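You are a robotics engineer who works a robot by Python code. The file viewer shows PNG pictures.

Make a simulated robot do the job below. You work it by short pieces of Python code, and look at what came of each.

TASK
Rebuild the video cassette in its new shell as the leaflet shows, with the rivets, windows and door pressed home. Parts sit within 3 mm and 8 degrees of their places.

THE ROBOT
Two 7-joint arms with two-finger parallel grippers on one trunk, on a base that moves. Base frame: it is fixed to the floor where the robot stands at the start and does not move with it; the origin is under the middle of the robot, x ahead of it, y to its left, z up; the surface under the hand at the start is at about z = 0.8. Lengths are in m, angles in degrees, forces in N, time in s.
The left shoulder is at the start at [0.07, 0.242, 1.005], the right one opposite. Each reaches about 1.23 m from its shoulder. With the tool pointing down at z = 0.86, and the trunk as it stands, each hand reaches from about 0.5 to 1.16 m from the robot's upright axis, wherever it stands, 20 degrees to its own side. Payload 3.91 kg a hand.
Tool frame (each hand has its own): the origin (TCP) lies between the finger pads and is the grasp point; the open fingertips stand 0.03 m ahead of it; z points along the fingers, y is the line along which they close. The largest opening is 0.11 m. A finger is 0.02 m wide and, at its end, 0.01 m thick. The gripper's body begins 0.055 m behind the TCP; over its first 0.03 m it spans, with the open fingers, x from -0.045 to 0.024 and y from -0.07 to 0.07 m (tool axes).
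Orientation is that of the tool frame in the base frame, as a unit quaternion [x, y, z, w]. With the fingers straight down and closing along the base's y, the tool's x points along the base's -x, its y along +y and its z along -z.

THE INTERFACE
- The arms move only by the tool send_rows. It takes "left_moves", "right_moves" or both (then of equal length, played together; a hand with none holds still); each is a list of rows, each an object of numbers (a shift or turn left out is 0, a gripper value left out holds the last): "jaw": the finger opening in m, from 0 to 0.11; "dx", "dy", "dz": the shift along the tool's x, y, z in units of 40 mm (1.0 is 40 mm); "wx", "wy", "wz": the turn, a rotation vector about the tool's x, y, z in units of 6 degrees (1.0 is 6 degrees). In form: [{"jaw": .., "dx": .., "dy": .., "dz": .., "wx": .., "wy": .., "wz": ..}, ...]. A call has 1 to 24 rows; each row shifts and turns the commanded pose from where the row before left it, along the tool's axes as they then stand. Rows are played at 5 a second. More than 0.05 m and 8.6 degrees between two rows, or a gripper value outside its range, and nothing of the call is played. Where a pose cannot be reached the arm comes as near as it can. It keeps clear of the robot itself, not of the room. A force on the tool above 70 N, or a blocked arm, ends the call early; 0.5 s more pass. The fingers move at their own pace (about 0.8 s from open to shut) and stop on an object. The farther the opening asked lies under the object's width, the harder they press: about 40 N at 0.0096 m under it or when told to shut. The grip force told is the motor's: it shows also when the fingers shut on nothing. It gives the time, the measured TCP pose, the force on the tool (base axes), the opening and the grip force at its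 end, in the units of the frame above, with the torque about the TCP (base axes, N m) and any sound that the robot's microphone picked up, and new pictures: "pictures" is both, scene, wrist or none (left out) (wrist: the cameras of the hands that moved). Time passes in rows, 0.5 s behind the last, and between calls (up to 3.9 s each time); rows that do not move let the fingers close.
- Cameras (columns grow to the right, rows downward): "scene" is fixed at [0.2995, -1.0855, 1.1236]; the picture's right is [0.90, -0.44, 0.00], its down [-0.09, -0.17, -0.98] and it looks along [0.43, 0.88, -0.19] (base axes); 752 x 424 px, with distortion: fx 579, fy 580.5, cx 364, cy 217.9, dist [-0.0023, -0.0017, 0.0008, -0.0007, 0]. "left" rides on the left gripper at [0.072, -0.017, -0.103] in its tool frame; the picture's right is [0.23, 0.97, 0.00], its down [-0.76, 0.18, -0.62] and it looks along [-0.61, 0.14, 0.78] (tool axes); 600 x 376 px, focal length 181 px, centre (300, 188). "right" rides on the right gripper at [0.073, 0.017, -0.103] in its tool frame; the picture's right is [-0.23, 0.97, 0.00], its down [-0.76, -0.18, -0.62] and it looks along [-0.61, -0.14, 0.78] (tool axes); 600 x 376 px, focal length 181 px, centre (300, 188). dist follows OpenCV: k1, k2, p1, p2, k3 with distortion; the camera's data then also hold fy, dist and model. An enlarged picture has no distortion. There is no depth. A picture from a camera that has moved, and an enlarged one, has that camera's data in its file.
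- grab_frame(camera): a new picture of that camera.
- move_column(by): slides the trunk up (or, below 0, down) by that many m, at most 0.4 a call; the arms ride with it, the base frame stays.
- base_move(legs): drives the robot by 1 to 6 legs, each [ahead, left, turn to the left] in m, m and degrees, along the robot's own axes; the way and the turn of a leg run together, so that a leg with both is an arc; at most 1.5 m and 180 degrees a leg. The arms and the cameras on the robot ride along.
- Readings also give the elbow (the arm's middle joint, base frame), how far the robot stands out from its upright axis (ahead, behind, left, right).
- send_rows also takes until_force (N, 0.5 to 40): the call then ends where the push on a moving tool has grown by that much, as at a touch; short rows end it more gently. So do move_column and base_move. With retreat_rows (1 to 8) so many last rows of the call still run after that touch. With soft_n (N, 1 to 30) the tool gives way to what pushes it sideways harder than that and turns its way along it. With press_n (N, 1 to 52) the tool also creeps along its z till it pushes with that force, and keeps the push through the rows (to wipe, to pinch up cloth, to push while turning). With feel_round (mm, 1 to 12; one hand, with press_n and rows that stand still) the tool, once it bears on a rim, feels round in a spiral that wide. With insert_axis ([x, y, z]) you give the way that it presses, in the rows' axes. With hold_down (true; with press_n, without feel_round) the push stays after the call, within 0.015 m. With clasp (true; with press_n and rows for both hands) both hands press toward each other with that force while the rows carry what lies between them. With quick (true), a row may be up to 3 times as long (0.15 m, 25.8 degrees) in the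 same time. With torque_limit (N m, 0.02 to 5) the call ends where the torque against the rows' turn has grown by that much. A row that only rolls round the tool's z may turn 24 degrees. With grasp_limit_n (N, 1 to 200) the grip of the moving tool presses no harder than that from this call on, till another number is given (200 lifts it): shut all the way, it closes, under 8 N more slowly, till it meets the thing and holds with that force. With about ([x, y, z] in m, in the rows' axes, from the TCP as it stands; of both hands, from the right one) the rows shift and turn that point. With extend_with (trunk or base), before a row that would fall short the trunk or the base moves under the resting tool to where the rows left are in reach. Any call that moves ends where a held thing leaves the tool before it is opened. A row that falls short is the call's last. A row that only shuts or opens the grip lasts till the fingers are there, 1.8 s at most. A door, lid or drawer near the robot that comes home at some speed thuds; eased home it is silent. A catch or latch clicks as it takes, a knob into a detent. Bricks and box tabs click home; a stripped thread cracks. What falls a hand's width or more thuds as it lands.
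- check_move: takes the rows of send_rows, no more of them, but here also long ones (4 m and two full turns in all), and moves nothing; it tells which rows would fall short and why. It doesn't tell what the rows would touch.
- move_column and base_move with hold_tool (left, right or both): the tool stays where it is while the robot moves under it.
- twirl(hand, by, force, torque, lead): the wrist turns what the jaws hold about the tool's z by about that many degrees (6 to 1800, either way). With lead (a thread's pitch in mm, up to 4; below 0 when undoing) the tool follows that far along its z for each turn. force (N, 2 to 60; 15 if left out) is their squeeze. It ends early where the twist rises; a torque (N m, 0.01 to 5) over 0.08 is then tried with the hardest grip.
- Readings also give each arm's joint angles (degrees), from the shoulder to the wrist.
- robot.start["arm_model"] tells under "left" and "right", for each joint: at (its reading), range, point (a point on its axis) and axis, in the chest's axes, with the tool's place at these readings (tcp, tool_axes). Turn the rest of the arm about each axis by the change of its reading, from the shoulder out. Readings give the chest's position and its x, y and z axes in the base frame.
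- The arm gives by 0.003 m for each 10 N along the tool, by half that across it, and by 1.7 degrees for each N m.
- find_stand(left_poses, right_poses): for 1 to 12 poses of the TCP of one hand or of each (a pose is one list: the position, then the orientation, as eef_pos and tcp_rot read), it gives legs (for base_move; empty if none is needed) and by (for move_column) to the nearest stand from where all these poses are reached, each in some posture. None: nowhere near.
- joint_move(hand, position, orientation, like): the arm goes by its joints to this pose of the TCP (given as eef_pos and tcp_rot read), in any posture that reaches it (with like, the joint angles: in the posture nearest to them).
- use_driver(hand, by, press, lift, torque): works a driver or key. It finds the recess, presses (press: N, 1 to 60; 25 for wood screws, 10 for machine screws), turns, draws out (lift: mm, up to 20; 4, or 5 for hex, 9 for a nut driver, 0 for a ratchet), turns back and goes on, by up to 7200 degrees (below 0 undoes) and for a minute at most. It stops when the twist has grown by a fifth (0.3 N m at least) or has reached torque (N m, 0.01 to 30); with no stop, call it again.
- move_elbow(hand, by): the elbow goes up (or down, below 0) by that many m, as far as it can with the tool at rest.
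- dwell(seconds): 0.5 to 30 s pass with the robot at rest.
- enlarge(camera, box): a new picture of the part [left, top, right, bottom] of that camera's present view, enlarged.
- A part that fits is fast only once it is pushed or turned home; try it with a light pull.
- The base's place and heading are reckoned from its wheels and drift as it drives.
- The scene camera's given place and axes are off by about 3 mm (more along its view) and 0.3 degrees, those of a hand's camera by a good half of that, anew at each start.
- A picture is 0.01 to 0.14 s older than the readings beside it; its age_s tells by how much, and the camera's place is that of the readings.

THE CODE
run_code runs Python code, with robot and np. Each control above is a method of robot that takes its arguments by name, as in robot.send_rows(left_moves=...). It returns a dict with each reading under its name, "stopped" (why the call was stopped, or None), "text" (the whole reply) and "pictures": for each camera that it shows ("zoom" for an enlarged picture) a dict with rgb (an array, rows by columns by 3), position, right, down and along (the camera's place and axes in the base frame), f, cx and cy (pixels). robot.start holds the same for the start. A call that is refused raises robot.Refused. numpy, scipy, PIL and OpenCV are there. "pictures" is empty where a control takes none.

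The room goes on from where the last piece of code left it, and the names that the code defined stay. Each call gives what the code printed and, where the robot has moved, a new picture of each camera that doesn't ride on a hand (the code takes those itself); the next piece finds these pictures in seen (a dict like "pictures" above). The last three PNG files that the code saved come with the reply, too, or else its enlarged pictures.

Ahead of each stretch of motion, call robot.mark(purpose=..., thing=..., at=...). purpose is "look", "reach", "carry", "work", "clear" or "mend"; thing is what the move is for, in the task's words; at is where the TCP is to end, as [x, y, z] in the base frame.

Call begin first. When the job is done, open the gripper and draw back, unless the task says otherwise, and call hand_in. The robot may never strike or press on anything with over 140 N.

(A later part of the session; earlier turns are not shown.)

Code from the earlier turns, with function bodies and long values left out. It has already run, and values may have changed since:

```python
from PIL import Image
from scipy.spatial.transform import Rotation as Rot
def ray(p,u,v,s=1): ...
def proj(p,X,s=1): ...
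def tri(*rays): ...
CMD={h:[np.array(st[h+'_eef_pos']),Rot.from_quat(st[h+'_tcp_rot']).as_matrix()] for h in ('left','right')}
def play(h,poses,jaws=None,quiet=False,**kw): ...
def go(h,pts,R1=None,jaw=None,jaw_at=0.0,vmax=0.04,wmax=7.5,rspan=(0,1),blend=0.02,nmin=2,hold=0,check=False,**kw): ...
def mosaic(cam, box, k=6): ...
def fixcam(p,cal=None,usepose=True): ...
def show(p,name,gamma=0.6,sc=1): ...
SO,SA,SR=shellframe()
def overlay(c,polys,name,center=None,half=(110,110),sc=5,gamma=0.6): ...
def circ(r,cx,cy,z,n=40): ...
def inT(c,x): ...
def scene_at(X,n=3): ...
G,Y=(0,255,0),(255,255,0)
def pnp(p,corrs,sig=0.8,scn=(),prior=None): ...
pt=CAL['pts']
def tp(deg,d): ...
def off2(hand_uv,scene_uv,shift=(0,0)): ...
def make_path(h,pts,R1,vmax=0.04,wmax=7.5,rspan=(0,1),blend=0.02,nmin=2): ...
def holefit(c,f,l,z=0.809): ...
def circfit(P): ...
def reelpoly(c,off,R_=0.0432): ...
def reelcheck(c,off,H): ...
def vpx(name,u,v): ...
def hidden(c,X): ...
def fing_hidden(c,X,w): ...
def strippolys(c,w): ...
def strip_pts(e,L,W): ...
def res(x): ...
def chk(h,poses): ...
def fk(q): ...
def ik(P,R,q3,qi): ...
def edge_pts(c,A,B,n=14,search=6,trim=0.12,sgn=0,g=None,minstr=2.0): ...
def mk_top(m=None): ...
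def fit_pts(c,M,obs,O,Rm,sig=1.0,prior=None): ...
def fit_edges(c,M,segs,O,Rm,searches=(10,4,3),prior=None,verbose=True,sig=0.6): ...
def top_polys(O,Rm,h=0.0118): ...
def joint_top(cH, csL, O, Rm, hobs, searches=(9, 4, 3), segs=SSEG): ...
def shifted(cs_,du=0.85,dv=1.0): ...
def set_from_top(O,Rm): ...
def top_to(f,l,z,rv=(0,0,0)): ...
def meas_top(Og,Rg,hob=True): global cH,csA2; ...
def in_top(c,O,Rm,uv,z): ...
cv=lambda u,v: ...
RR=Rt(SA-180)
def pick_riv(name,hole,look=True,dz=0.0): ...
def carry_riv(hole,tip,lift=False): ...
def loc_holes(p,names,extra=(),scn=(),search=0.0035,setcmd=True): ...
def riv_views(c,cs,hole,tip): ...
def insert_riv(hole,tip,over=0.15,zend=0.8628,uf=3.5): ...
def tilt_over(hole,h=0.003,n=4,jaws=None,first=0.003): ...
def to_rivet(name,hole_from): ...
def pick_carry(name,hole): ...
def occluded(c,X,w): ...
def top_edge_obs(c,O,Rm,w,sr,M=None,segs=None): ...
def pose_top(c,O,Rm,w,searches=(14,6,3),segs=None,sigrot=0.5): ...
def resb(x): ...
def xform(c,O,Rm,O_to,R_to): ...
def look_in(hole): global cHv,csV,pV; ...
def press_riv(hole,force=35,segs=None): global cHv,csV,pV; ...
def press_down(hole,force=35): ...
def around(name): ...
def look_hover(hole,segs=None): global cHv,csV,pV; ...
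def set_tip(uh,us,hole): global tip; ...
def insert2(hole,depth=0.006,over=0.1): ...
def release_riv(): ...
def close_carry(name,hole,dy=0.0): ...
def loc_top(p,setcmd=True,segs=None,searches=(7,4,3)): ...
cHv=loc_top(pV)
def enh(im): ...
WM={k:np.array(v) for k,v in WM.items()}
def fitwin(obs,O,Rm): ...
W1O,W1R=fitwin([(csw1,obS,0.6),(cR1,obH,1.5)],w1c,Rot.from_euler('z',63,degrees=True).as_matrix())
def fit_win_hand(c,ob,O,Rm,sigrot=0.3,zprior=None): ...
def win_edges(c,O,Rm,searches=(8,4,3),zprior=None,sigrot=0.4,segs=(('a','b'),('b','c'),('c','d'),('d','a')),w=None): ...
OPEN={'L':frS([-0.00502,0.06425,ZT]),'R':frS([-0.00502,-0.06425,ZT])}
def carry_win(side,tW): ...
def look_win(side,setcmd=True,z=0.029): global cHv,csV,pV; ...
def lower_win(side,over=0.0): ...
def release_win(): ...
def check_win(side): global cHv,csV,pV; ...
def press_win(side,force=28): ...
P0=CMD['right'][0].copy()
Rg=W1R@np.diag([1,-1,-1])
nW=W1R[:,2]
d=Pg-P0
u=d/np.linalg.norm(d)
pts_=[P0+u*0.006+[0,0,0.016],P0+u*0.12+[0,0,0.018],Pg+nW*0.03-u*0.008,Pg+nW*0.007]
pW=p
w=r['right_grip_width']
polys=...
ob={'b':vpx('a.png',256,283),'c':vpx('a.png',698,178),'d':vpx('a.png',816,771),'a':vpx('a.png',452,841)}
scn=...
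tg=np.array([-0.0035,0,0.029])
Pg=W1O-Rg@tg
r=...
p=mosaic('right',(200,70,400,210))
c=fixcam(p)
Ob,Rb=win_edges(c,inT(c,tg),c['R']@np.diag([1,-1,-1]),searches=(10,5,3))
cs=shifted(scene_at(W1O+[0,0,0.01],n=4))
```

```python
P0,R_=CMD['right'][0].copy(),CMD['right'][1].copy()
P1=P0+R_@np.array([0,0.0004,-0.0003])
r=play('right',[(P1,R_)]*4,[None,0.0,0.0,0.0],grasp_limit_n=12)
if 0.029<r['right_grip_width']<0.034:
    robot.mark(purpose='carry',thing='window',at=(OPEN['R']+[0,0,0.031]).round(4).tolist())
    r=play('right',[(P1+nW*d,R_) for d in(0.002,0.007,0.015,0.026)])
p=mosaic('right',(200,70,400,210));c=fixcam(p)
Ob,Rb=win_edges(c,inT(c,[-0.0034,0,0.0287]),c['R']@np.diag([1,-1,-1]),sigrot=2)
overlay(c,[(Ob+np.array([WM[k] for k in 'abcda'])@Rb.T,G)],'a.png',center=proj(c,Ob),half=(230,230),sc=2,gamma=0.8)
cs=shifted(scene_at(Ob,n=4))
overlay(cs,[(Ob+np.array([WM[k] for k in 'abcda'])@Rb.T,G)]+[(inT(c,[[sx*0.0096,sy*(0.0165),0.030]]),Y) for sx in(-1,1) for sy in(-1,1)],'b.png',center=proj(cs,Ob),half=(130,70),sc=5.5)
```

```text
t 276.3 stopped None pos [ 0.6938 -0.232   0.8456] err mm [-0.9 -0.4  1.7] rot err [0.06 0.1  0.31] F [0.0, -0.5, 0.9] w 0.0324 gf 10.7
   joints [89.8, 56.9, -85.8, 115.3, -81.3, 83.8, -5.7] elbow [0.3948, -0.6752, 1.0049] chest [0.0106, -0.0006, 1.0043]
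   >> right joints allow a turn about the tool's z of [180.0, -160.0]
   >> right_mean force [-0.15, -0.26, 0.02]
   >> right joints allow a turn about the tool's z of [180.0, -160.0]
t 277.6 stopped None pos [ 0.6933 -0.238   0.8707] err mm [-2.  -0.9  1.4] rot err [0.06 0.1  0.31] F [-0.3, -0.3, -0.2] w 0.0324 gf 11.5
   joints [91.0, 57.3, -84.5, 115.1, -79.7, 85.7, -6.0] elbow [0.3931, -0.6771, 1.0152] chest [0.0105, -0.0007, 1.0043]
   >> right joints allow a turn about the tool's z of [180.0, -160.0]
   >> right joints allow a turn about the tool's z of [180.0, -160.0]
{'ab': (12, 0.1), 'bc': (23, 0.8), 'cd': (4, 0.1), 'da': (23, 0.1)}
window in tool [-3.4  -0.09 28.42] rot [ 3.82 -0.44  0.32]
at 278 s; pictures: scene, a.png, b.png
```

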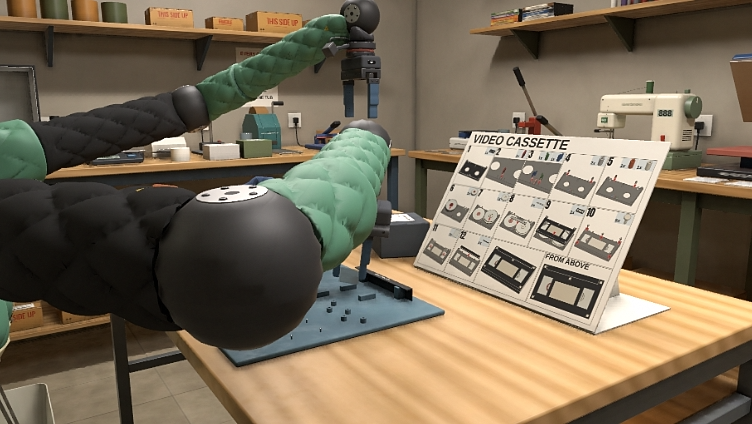

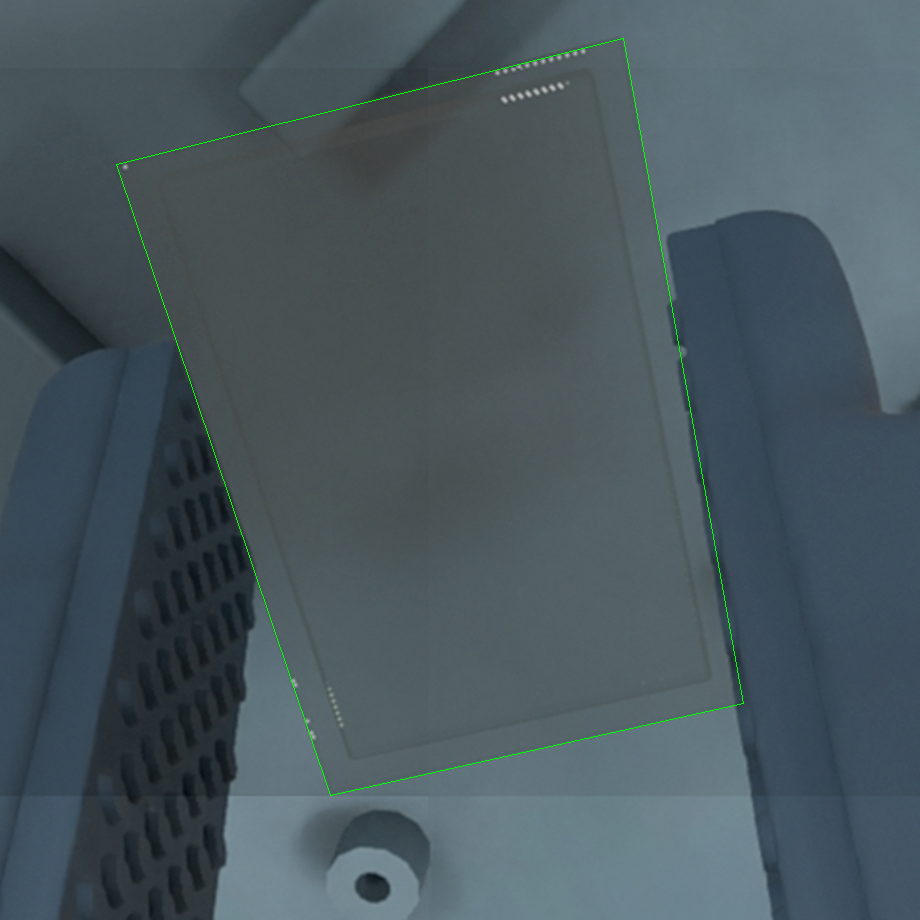

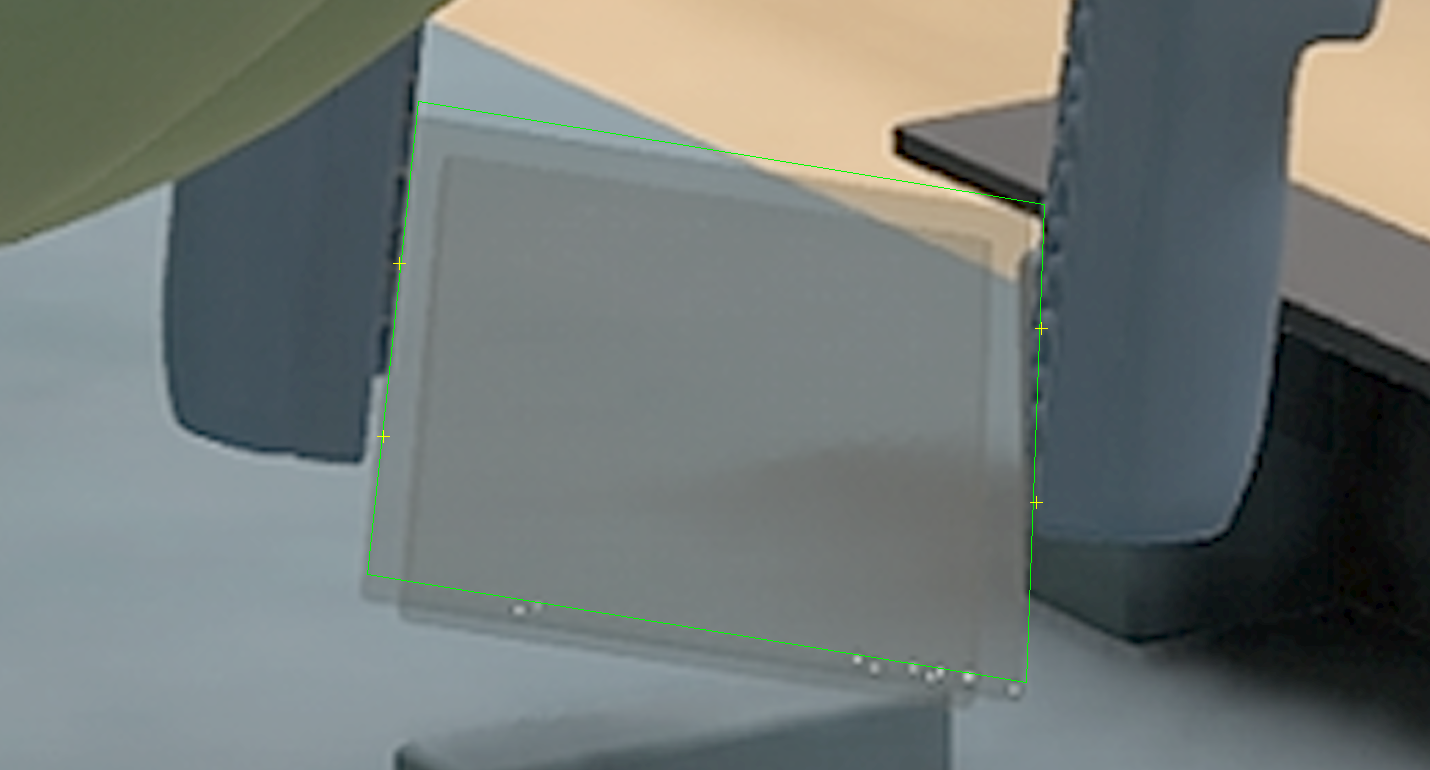

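```python
pD0=mosaic('right',(280,0,560,260));cD0=fixcam(pD0);show(pD0,'c.png',sc=0.7)
tW=c['R'].T@(Ob-c['P']);tW[2]=0.0285
r=carry_win('R',tW)
look_win('R')
```

```text
t 281.2 stopped None pos [ 0.5184 -0.2018  0.8688] err mm [-1.1 -0.1  1.6] rot err [-0.01  0.11 -0.13] F [-0.3, 0.3, 0.4] w 0.0324 gf 10.7
   joints [97.8, 58.6, -89.9, 138.0, -82.7, 91.5, 73.2] elbow [0.3797, -0.6863, 1.0479] chest [0.01, -0.0006, 1.003]
   >> right joints allow a turn about the tool's z of [100.0, -240.0]
   >> right joints allow a turn about the tool's z of [100.0, -240.0]
n 144 med 0.24 inl 0.99 vs holes [0.13 0.67 0.34] corr [1.44 2.91 0.95] vs cmd [-1.59  0.73  0.78] rot [ 0.02 -0.07 -0.02]
window-opening [-1.56  0.72  8.28] rot [-0.01 -0.05  0.05]
at 281 s; pictures: scene, c.png, a.png, b.png
```

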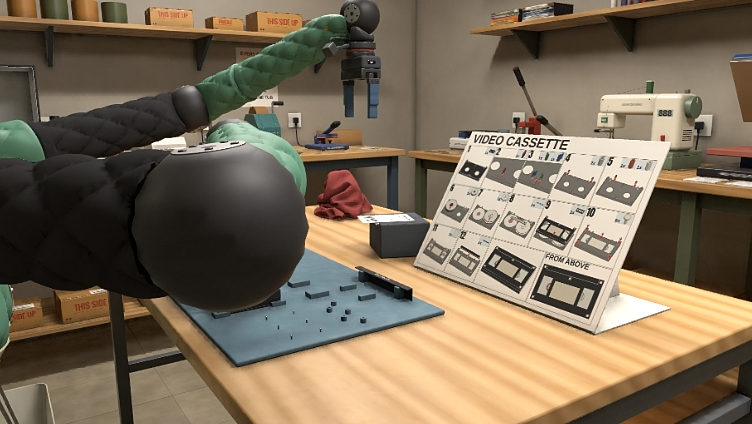

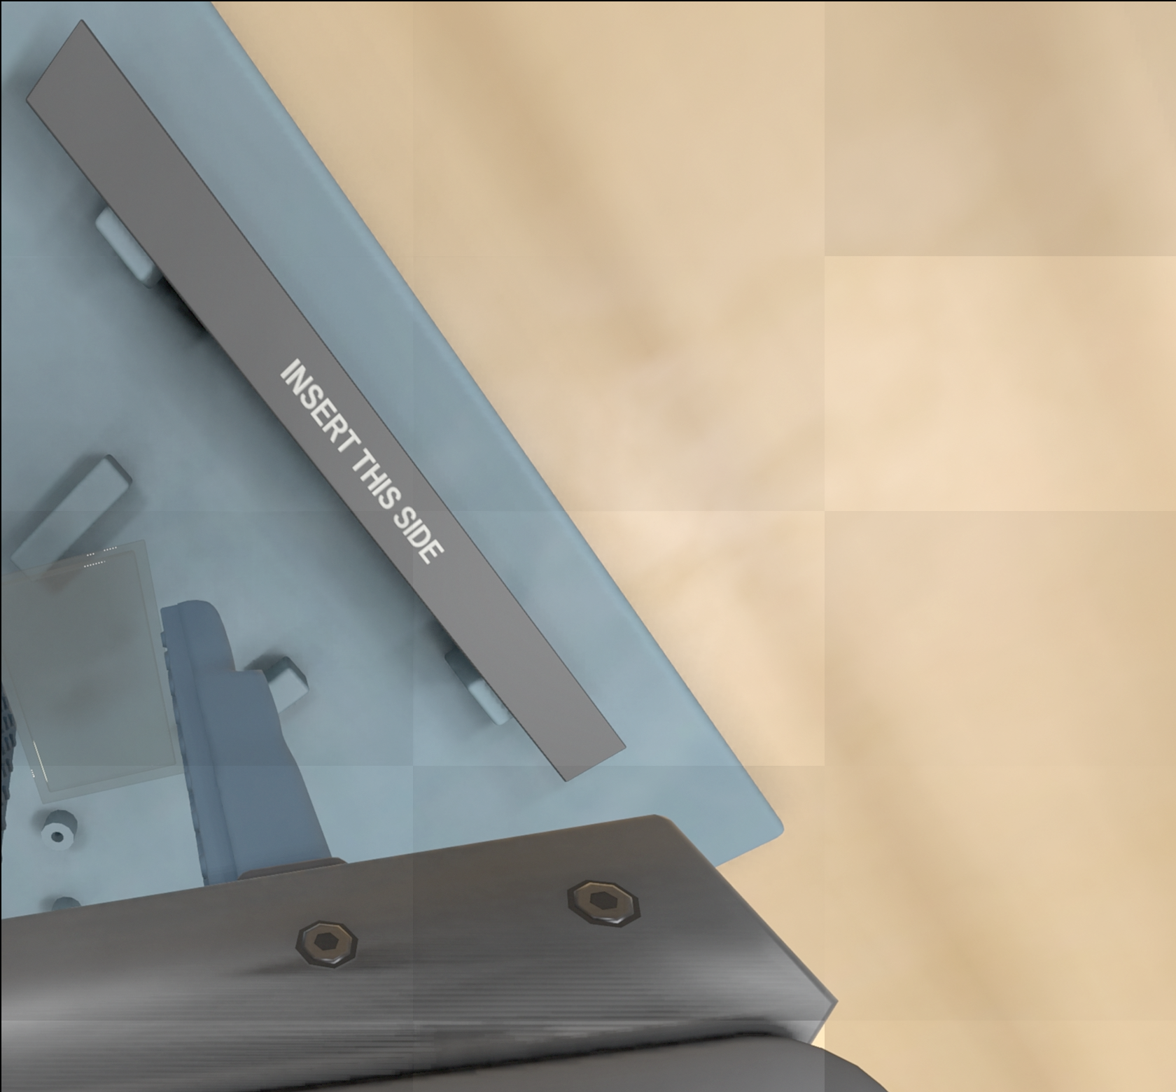

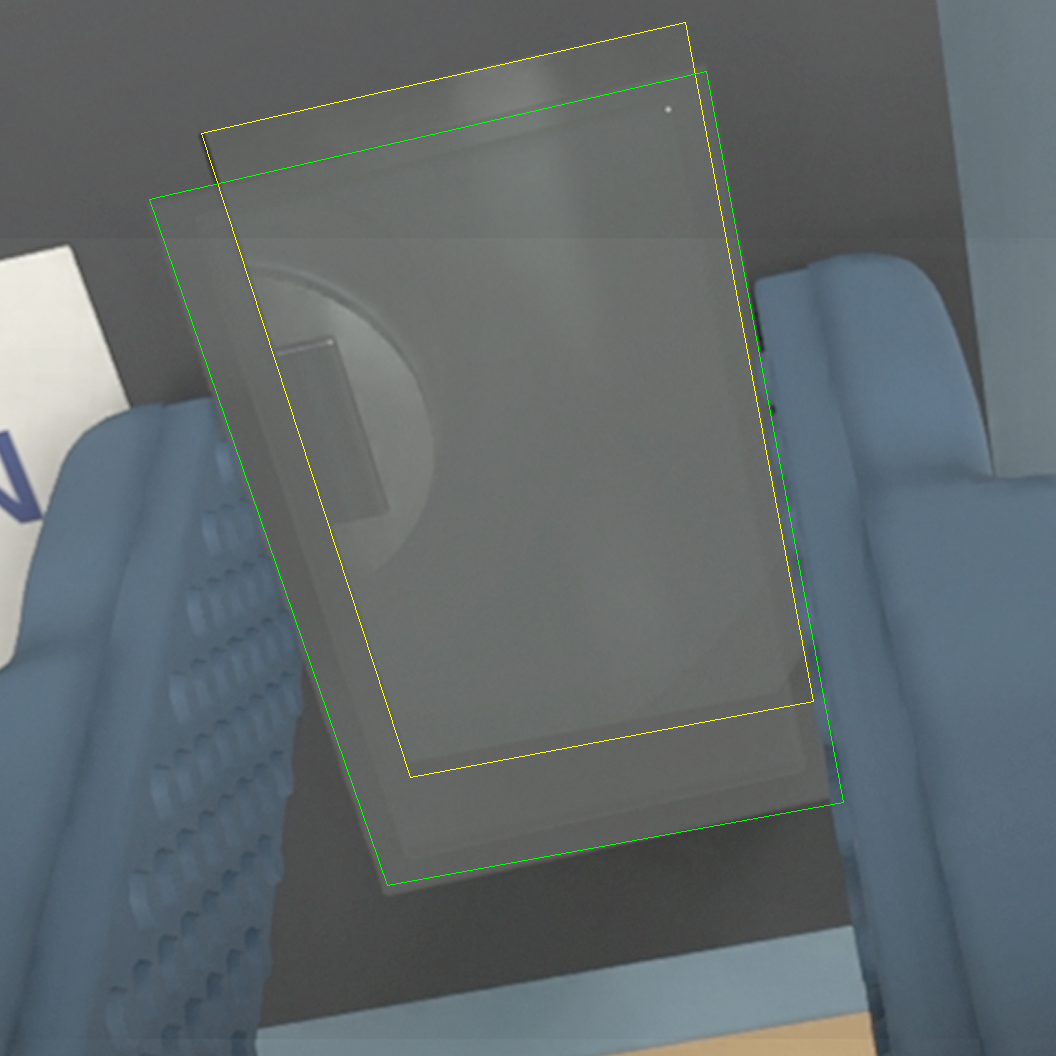

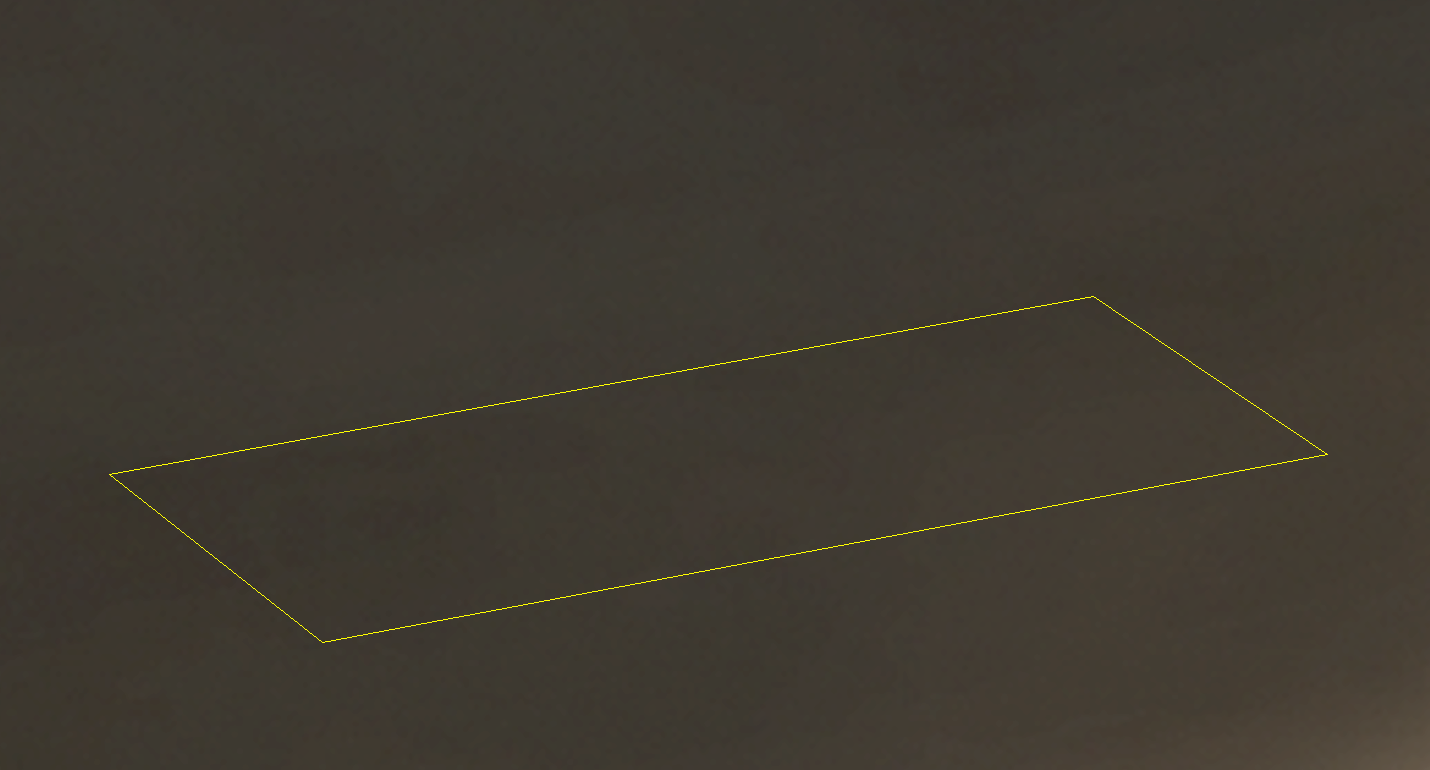

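```python
r=lower_win('R')
look_win('R')
Image.open('a.png').resize((800,800)).save('b.png')
```

```text
t 283.1 stopped stopped in row 7 (right hand): the force on the tool changed by as much as was asked; the commanded pose now lies on the row's line, as far along as the tool got pos [ 0.52   -0.2037  0.8629] err mm [0. 0. 0.] rot err [-0.01  0.23 -0.13] F [-0.5, -0.7, 0.6] w 0.0324 gf 10.6
   joints [97.2, 58.6, -90.1, 137.8, -83.4, 91.3, 72.9] elbow [0.3796, -0.6872, 1.0455] chest [0.01, -0.0006, 1.003]
   >> right joints allow a turn about the tool's z of [100.0, -240.0]
   >> right joints allow a turn about the tool's z of [100.0, -240.0]
n 139 med 0.21 inl 0.99 vs holes [0.09 0.65 0.1 ] corr [ 0.62  2.53 -0.63] vs cmd [ 0.34  1.62 -0.64] rot [-0.07 -0.16 -0.03]
window-opening [ 0.63 -0.41  2.56] rot [-0.01 -0.02  0.03]
at 283 s; pictures: scene, a.png, b.png
```

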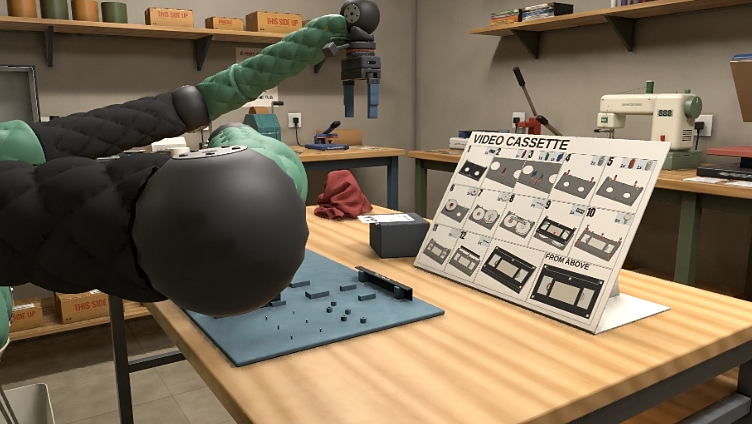

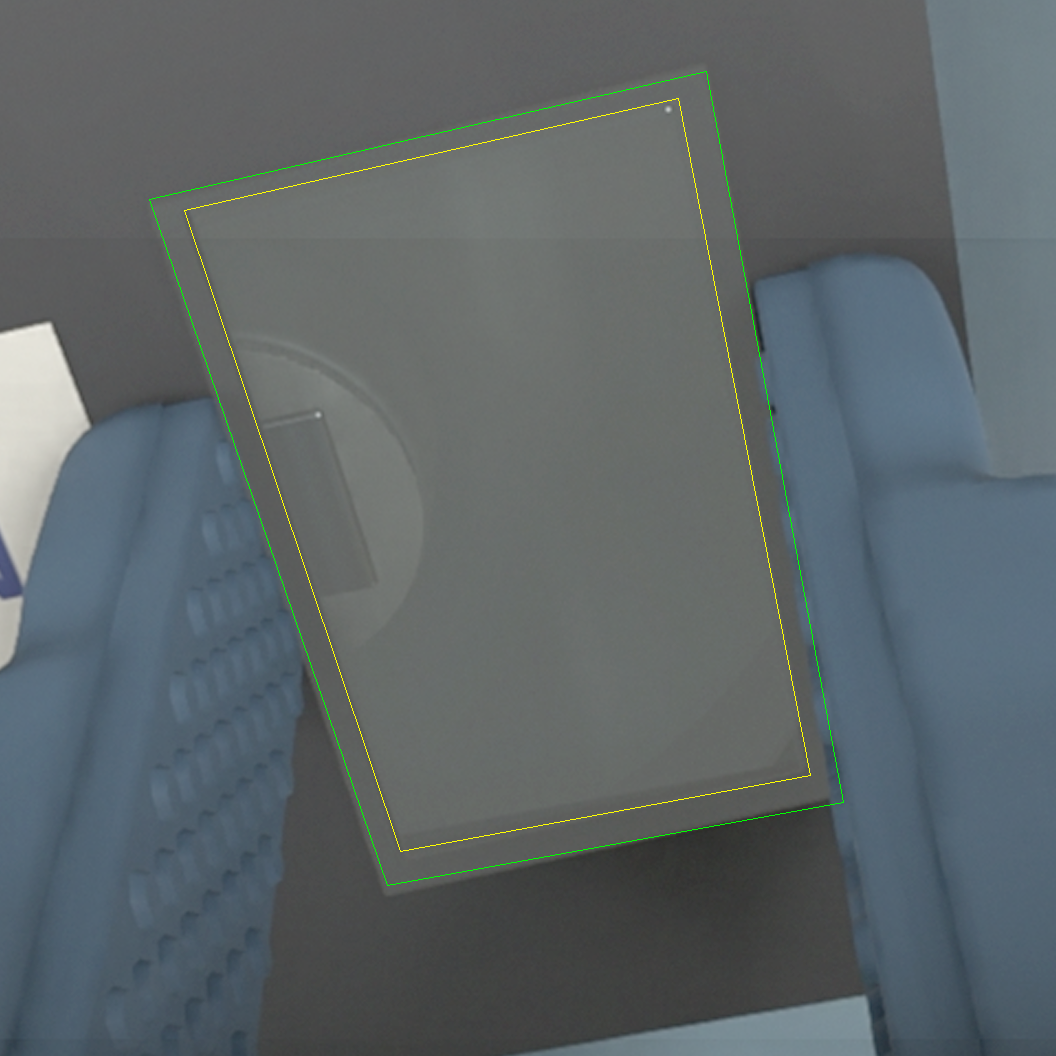

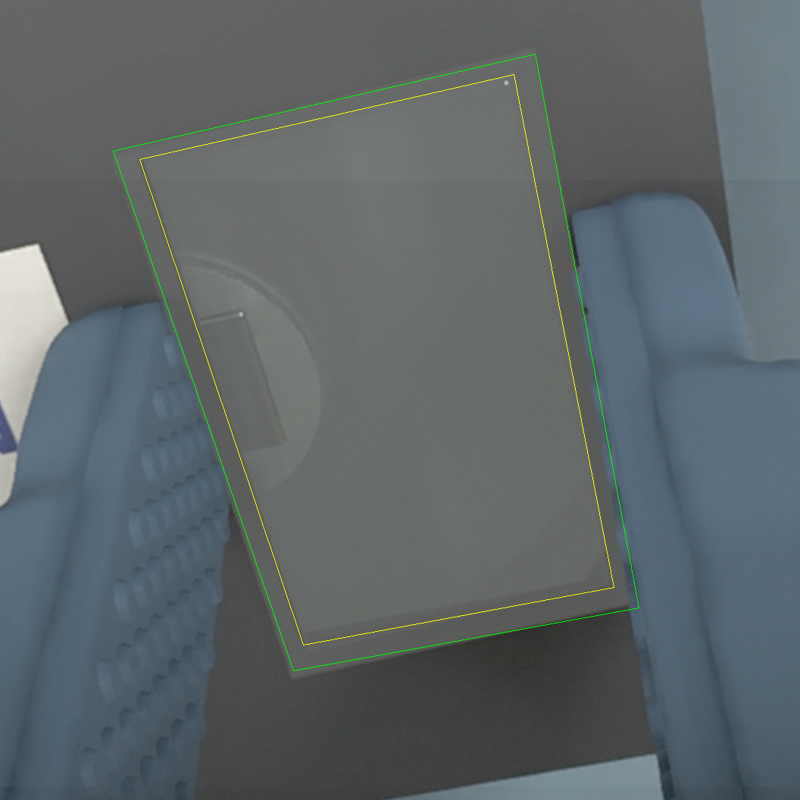

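```python
P0,R_=CMD['right'][0].copy(),CMD['right'][1].copy()
P1=P0+SR@np.array([-0.0006,0.0003,0.0001])
r=play('right',[(P1,R_),(P1,R_)],quiet=True)
look_win('R')
off=(inT(cHv,tW)-OPEN['R'])@SR
if np.abs(off[:2]).max()<0.0006:
    r=release_win();check_win('R')
Image.open('a.png').resize((500,500)).save('b.png')
```

```text
n 137 med 0.22 inl 0.99 vs holes [0.1  0.46 0.18] corr [-0.77  3.1   0.18] vs cmd [ 0.31  0.33 -0.12] rot [-0.06 -0.1   0.01]
window-opening [0.36 0.21 2.53] rot [-0.04 -0.05  0.04]
t 285.1 stopped None pos [ 0.5196 -0.2016  0.8681] err mm [-0.2 -0.1  0.9] rot err [ 0.02  0.29 -0.17] F [0.5, 0.9, -0.6] w 0.0381 gf 0.0
   joints [97.5, 58.5, -89.7, 137.8, -82.8, 91.6, 73.0] elbow [0.3804, -0.6853, 1.0439] chest [0.01, -0.0006, 1.003]
   >> right joints allow a turn about the tool's z of [100.0, -240.0]
   >> right joints allow a turn about the tool's z of [100.0, -240.0]
n 140 med 0.24 inl 0.99 vs holes [0.28 0.65 0.29] corr [0.4  1.2  0.11] vs cmd [0.35 0.27 0.04] rot [-0.12  0.03 -0.  ]
at 285 s; pictures: scene, a.png, b.png
```

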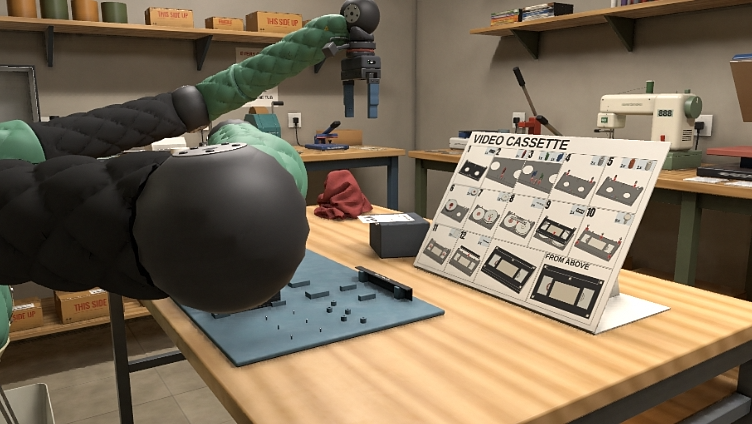

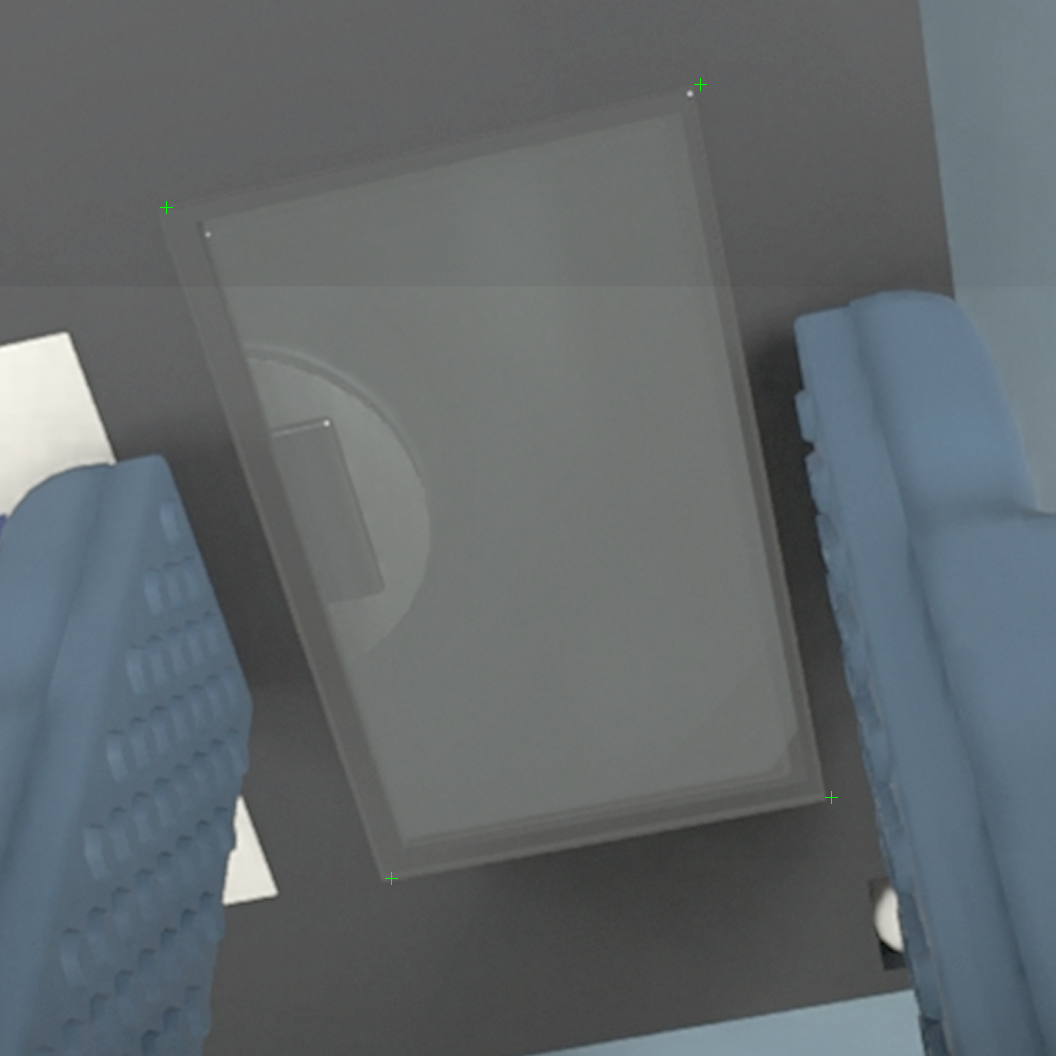

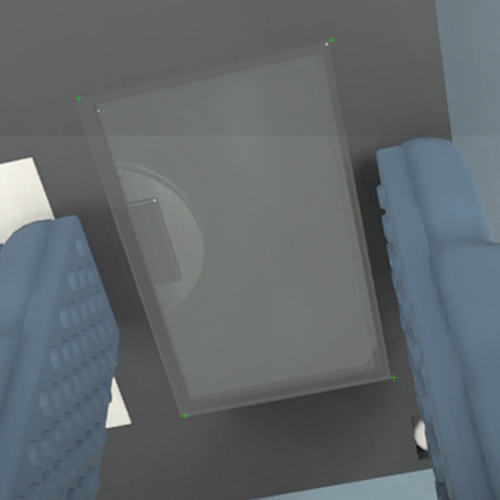

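```python
r=press_win('R')
check_win('R')
csD=shifted(scene_at(np.array([0.756,-0.24,0.82]),n=8))
show(csD,'b.png',gamma=0.45,sc=2)
overlay(csD,[],'c.png',center=proj(csD,np.array([0.765,-0.311,0.818])),half=(70,65),sc=8,gamma=0.45)
```

```text
t 287.8 stopped stopped in row 7 (right hand): the force on the tool changed by as much as was asked; the commanded pose now lies on the row's line, as far along as the tool got pos [ 0.5166 -0.2034  0.8628] err mm [0. 0. 0.] rot err [-0.11 -0.01 -0.13] F [1.7, -1.5, 3.8] w 0.0 gf 28.3
   joints [96.9, 58.8, -89.5, 138.3, -83.5, 91.6, 73.3] elbow [0.3771, -0.6854, 1.0411] chest [0.01, -0.0006, 1.0028]
   >> right joints allow a turn about the tool's z of [100.0, -240.0]
   >> heard snap
   >> right joints allow a turn about the tool's z of [100.0, -240.0]
heard snap
n 163 med 0.19 inl 0.99 vs holes [0.13 0.35 0.17] corr [ 1.11  1.29 -0.15] vs cmd [0.31 0.71 0.35] rot [-0.03 -0.03 -0.02]
at 288 s; pictures: scene, a.png, b.png, c.png
```

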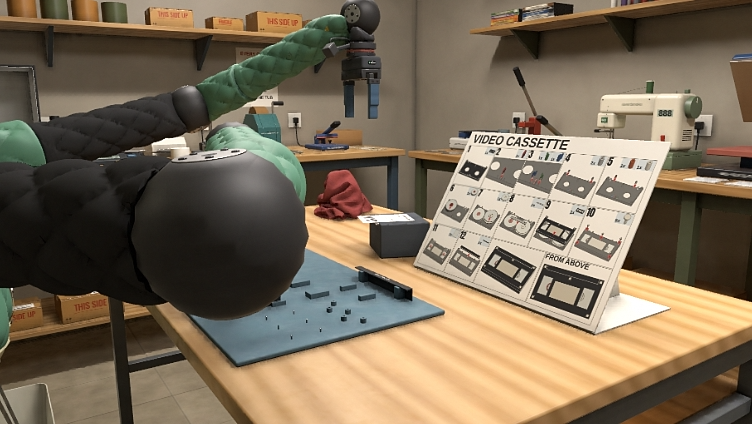

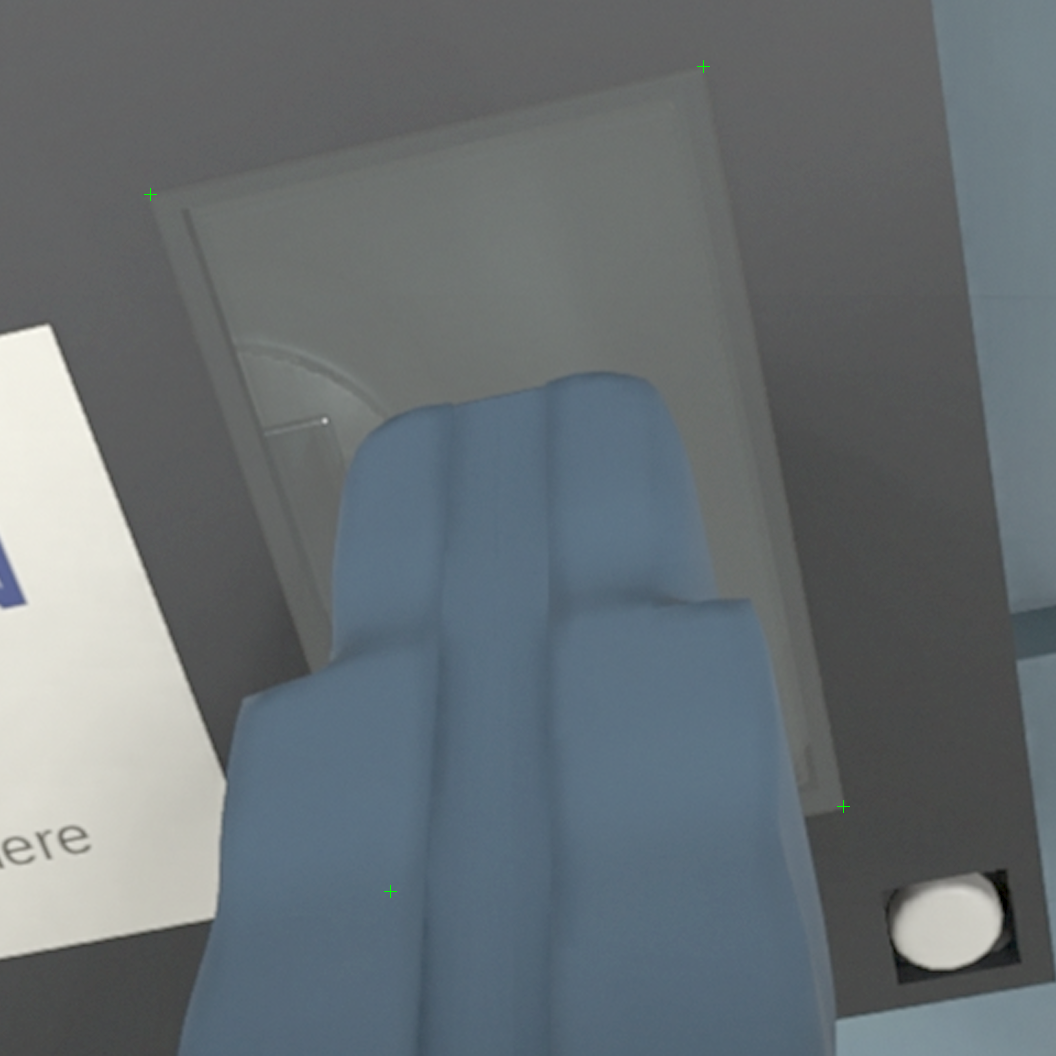

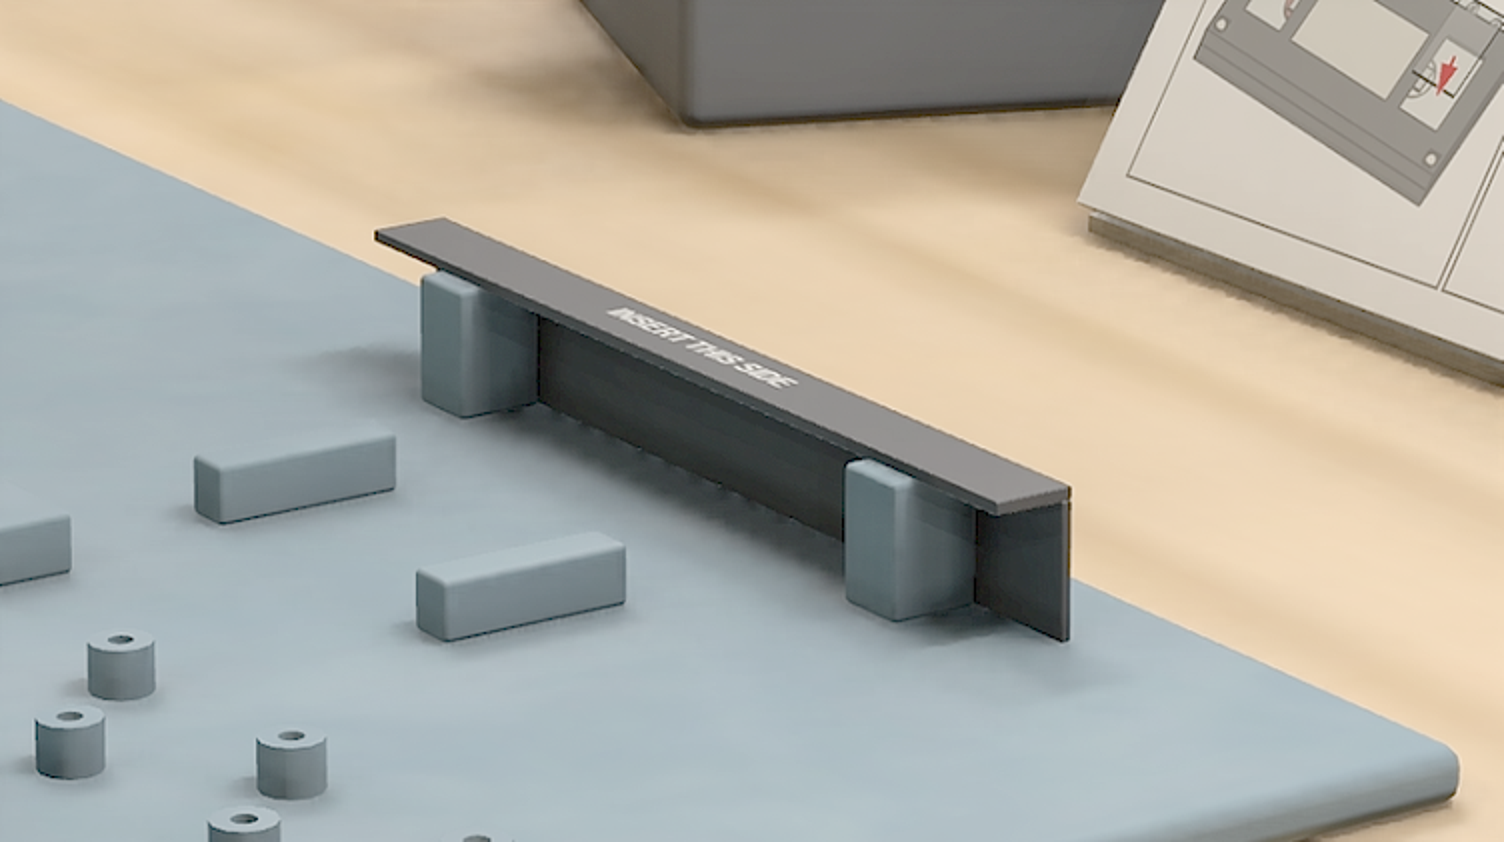

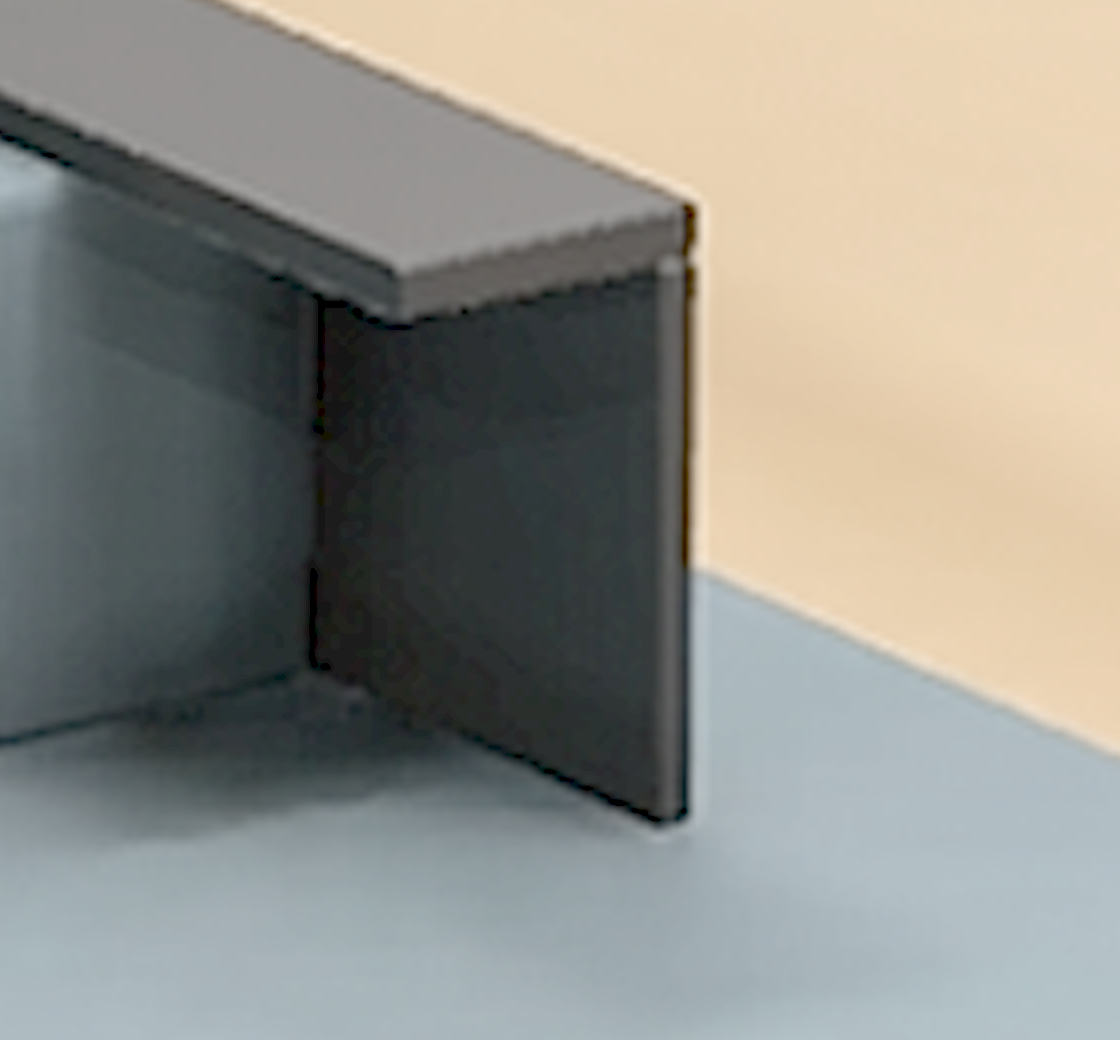

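```python
uB=vpx('c.png',683,824);uT=vpx('c.png',693,207);uT3=vpx('c.png',398,274)
cD0=loc_holes(pD0,['holdB','holdD'],setcmd=False,search=0.004)
sD={'door1':(375,230),'door2':(443,217)};sD={k:np.array(v)/2 for k,v in sD.items()};sD.update(door3=uT3,door4=uT)
hD={'door1':(26,100),'door2':(82,20),'door3':(566,782),'door4':(627,746)};hD={k:np.array(v)/0.7 for k,v in hD.items()}
for k in sD: 
    X,e=tri(ray(csD,*sD[k]),ray(cD0,*hD[k]));print(k,X.round(4),e,pt[k].round(4))
X4,_=tri(ray(csD,*uT),ray(cD0,*hD['door4']))
o,d=ray(csD,*uB);s_=np.linalg.lstsq(d[:2,None],(X4-o)[:2],rcond=None)[0][0];print('skirt bottom',o+d*s_)
polys=[(np.array([pt[k] for k in('door1','door2','door4','door3','door1')]),G),(np.array([pt['door4'],[*pt['door4'][:2],0.8064]]),Y)]
overlay(csD,polys,'b.png',center=proj(csD,np.array([0.756,-0.24,0.82])),half=(230,130),sc=3,gamma=0.45)
overlay(cD0,polys+[(circ(0.0017,*pt['holdB']),G)],'a.png',center=(500,620),half=(500,620),sc=0.9)
```

```text
pnp n 1 dP [ 0.43  1.27 -0.68] sd [0.45 0.39 0.69] dR [ 0.09 -0.06 -0.04] res [-0.  -0.3]
[('holdB', 0.89)]
pnp n 1 dP [ 0.43  1.27 -0.68] sd [0.45 0.39 0.69] dR [ 0.09 -0.06 -0.04] res [-0.  -0.3]
door1 [ 0.7411 -0.1538  0.8281] [0.17, 0.17] [ 0.741  -0.154   0.8277]
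door2 [ 0.7534 -0.1525  0.8282] [0.28, 0.28] [ 0.7534 -0.1526  0.8277]
door3 [ 0.7585 -0.3119  0.828 ] [0.33, 0.33] [ 0.7585 -0.3122  0.8277]
door4 [ 0.771  -0.3102  0.828 ] [0.41, 0.41] [ 0.7708 -0.3106  0.8277]
skirt bottom [ 0.7706 -0.3099  0.806 ]
at 288 s; pictures: b.png, a.png
```

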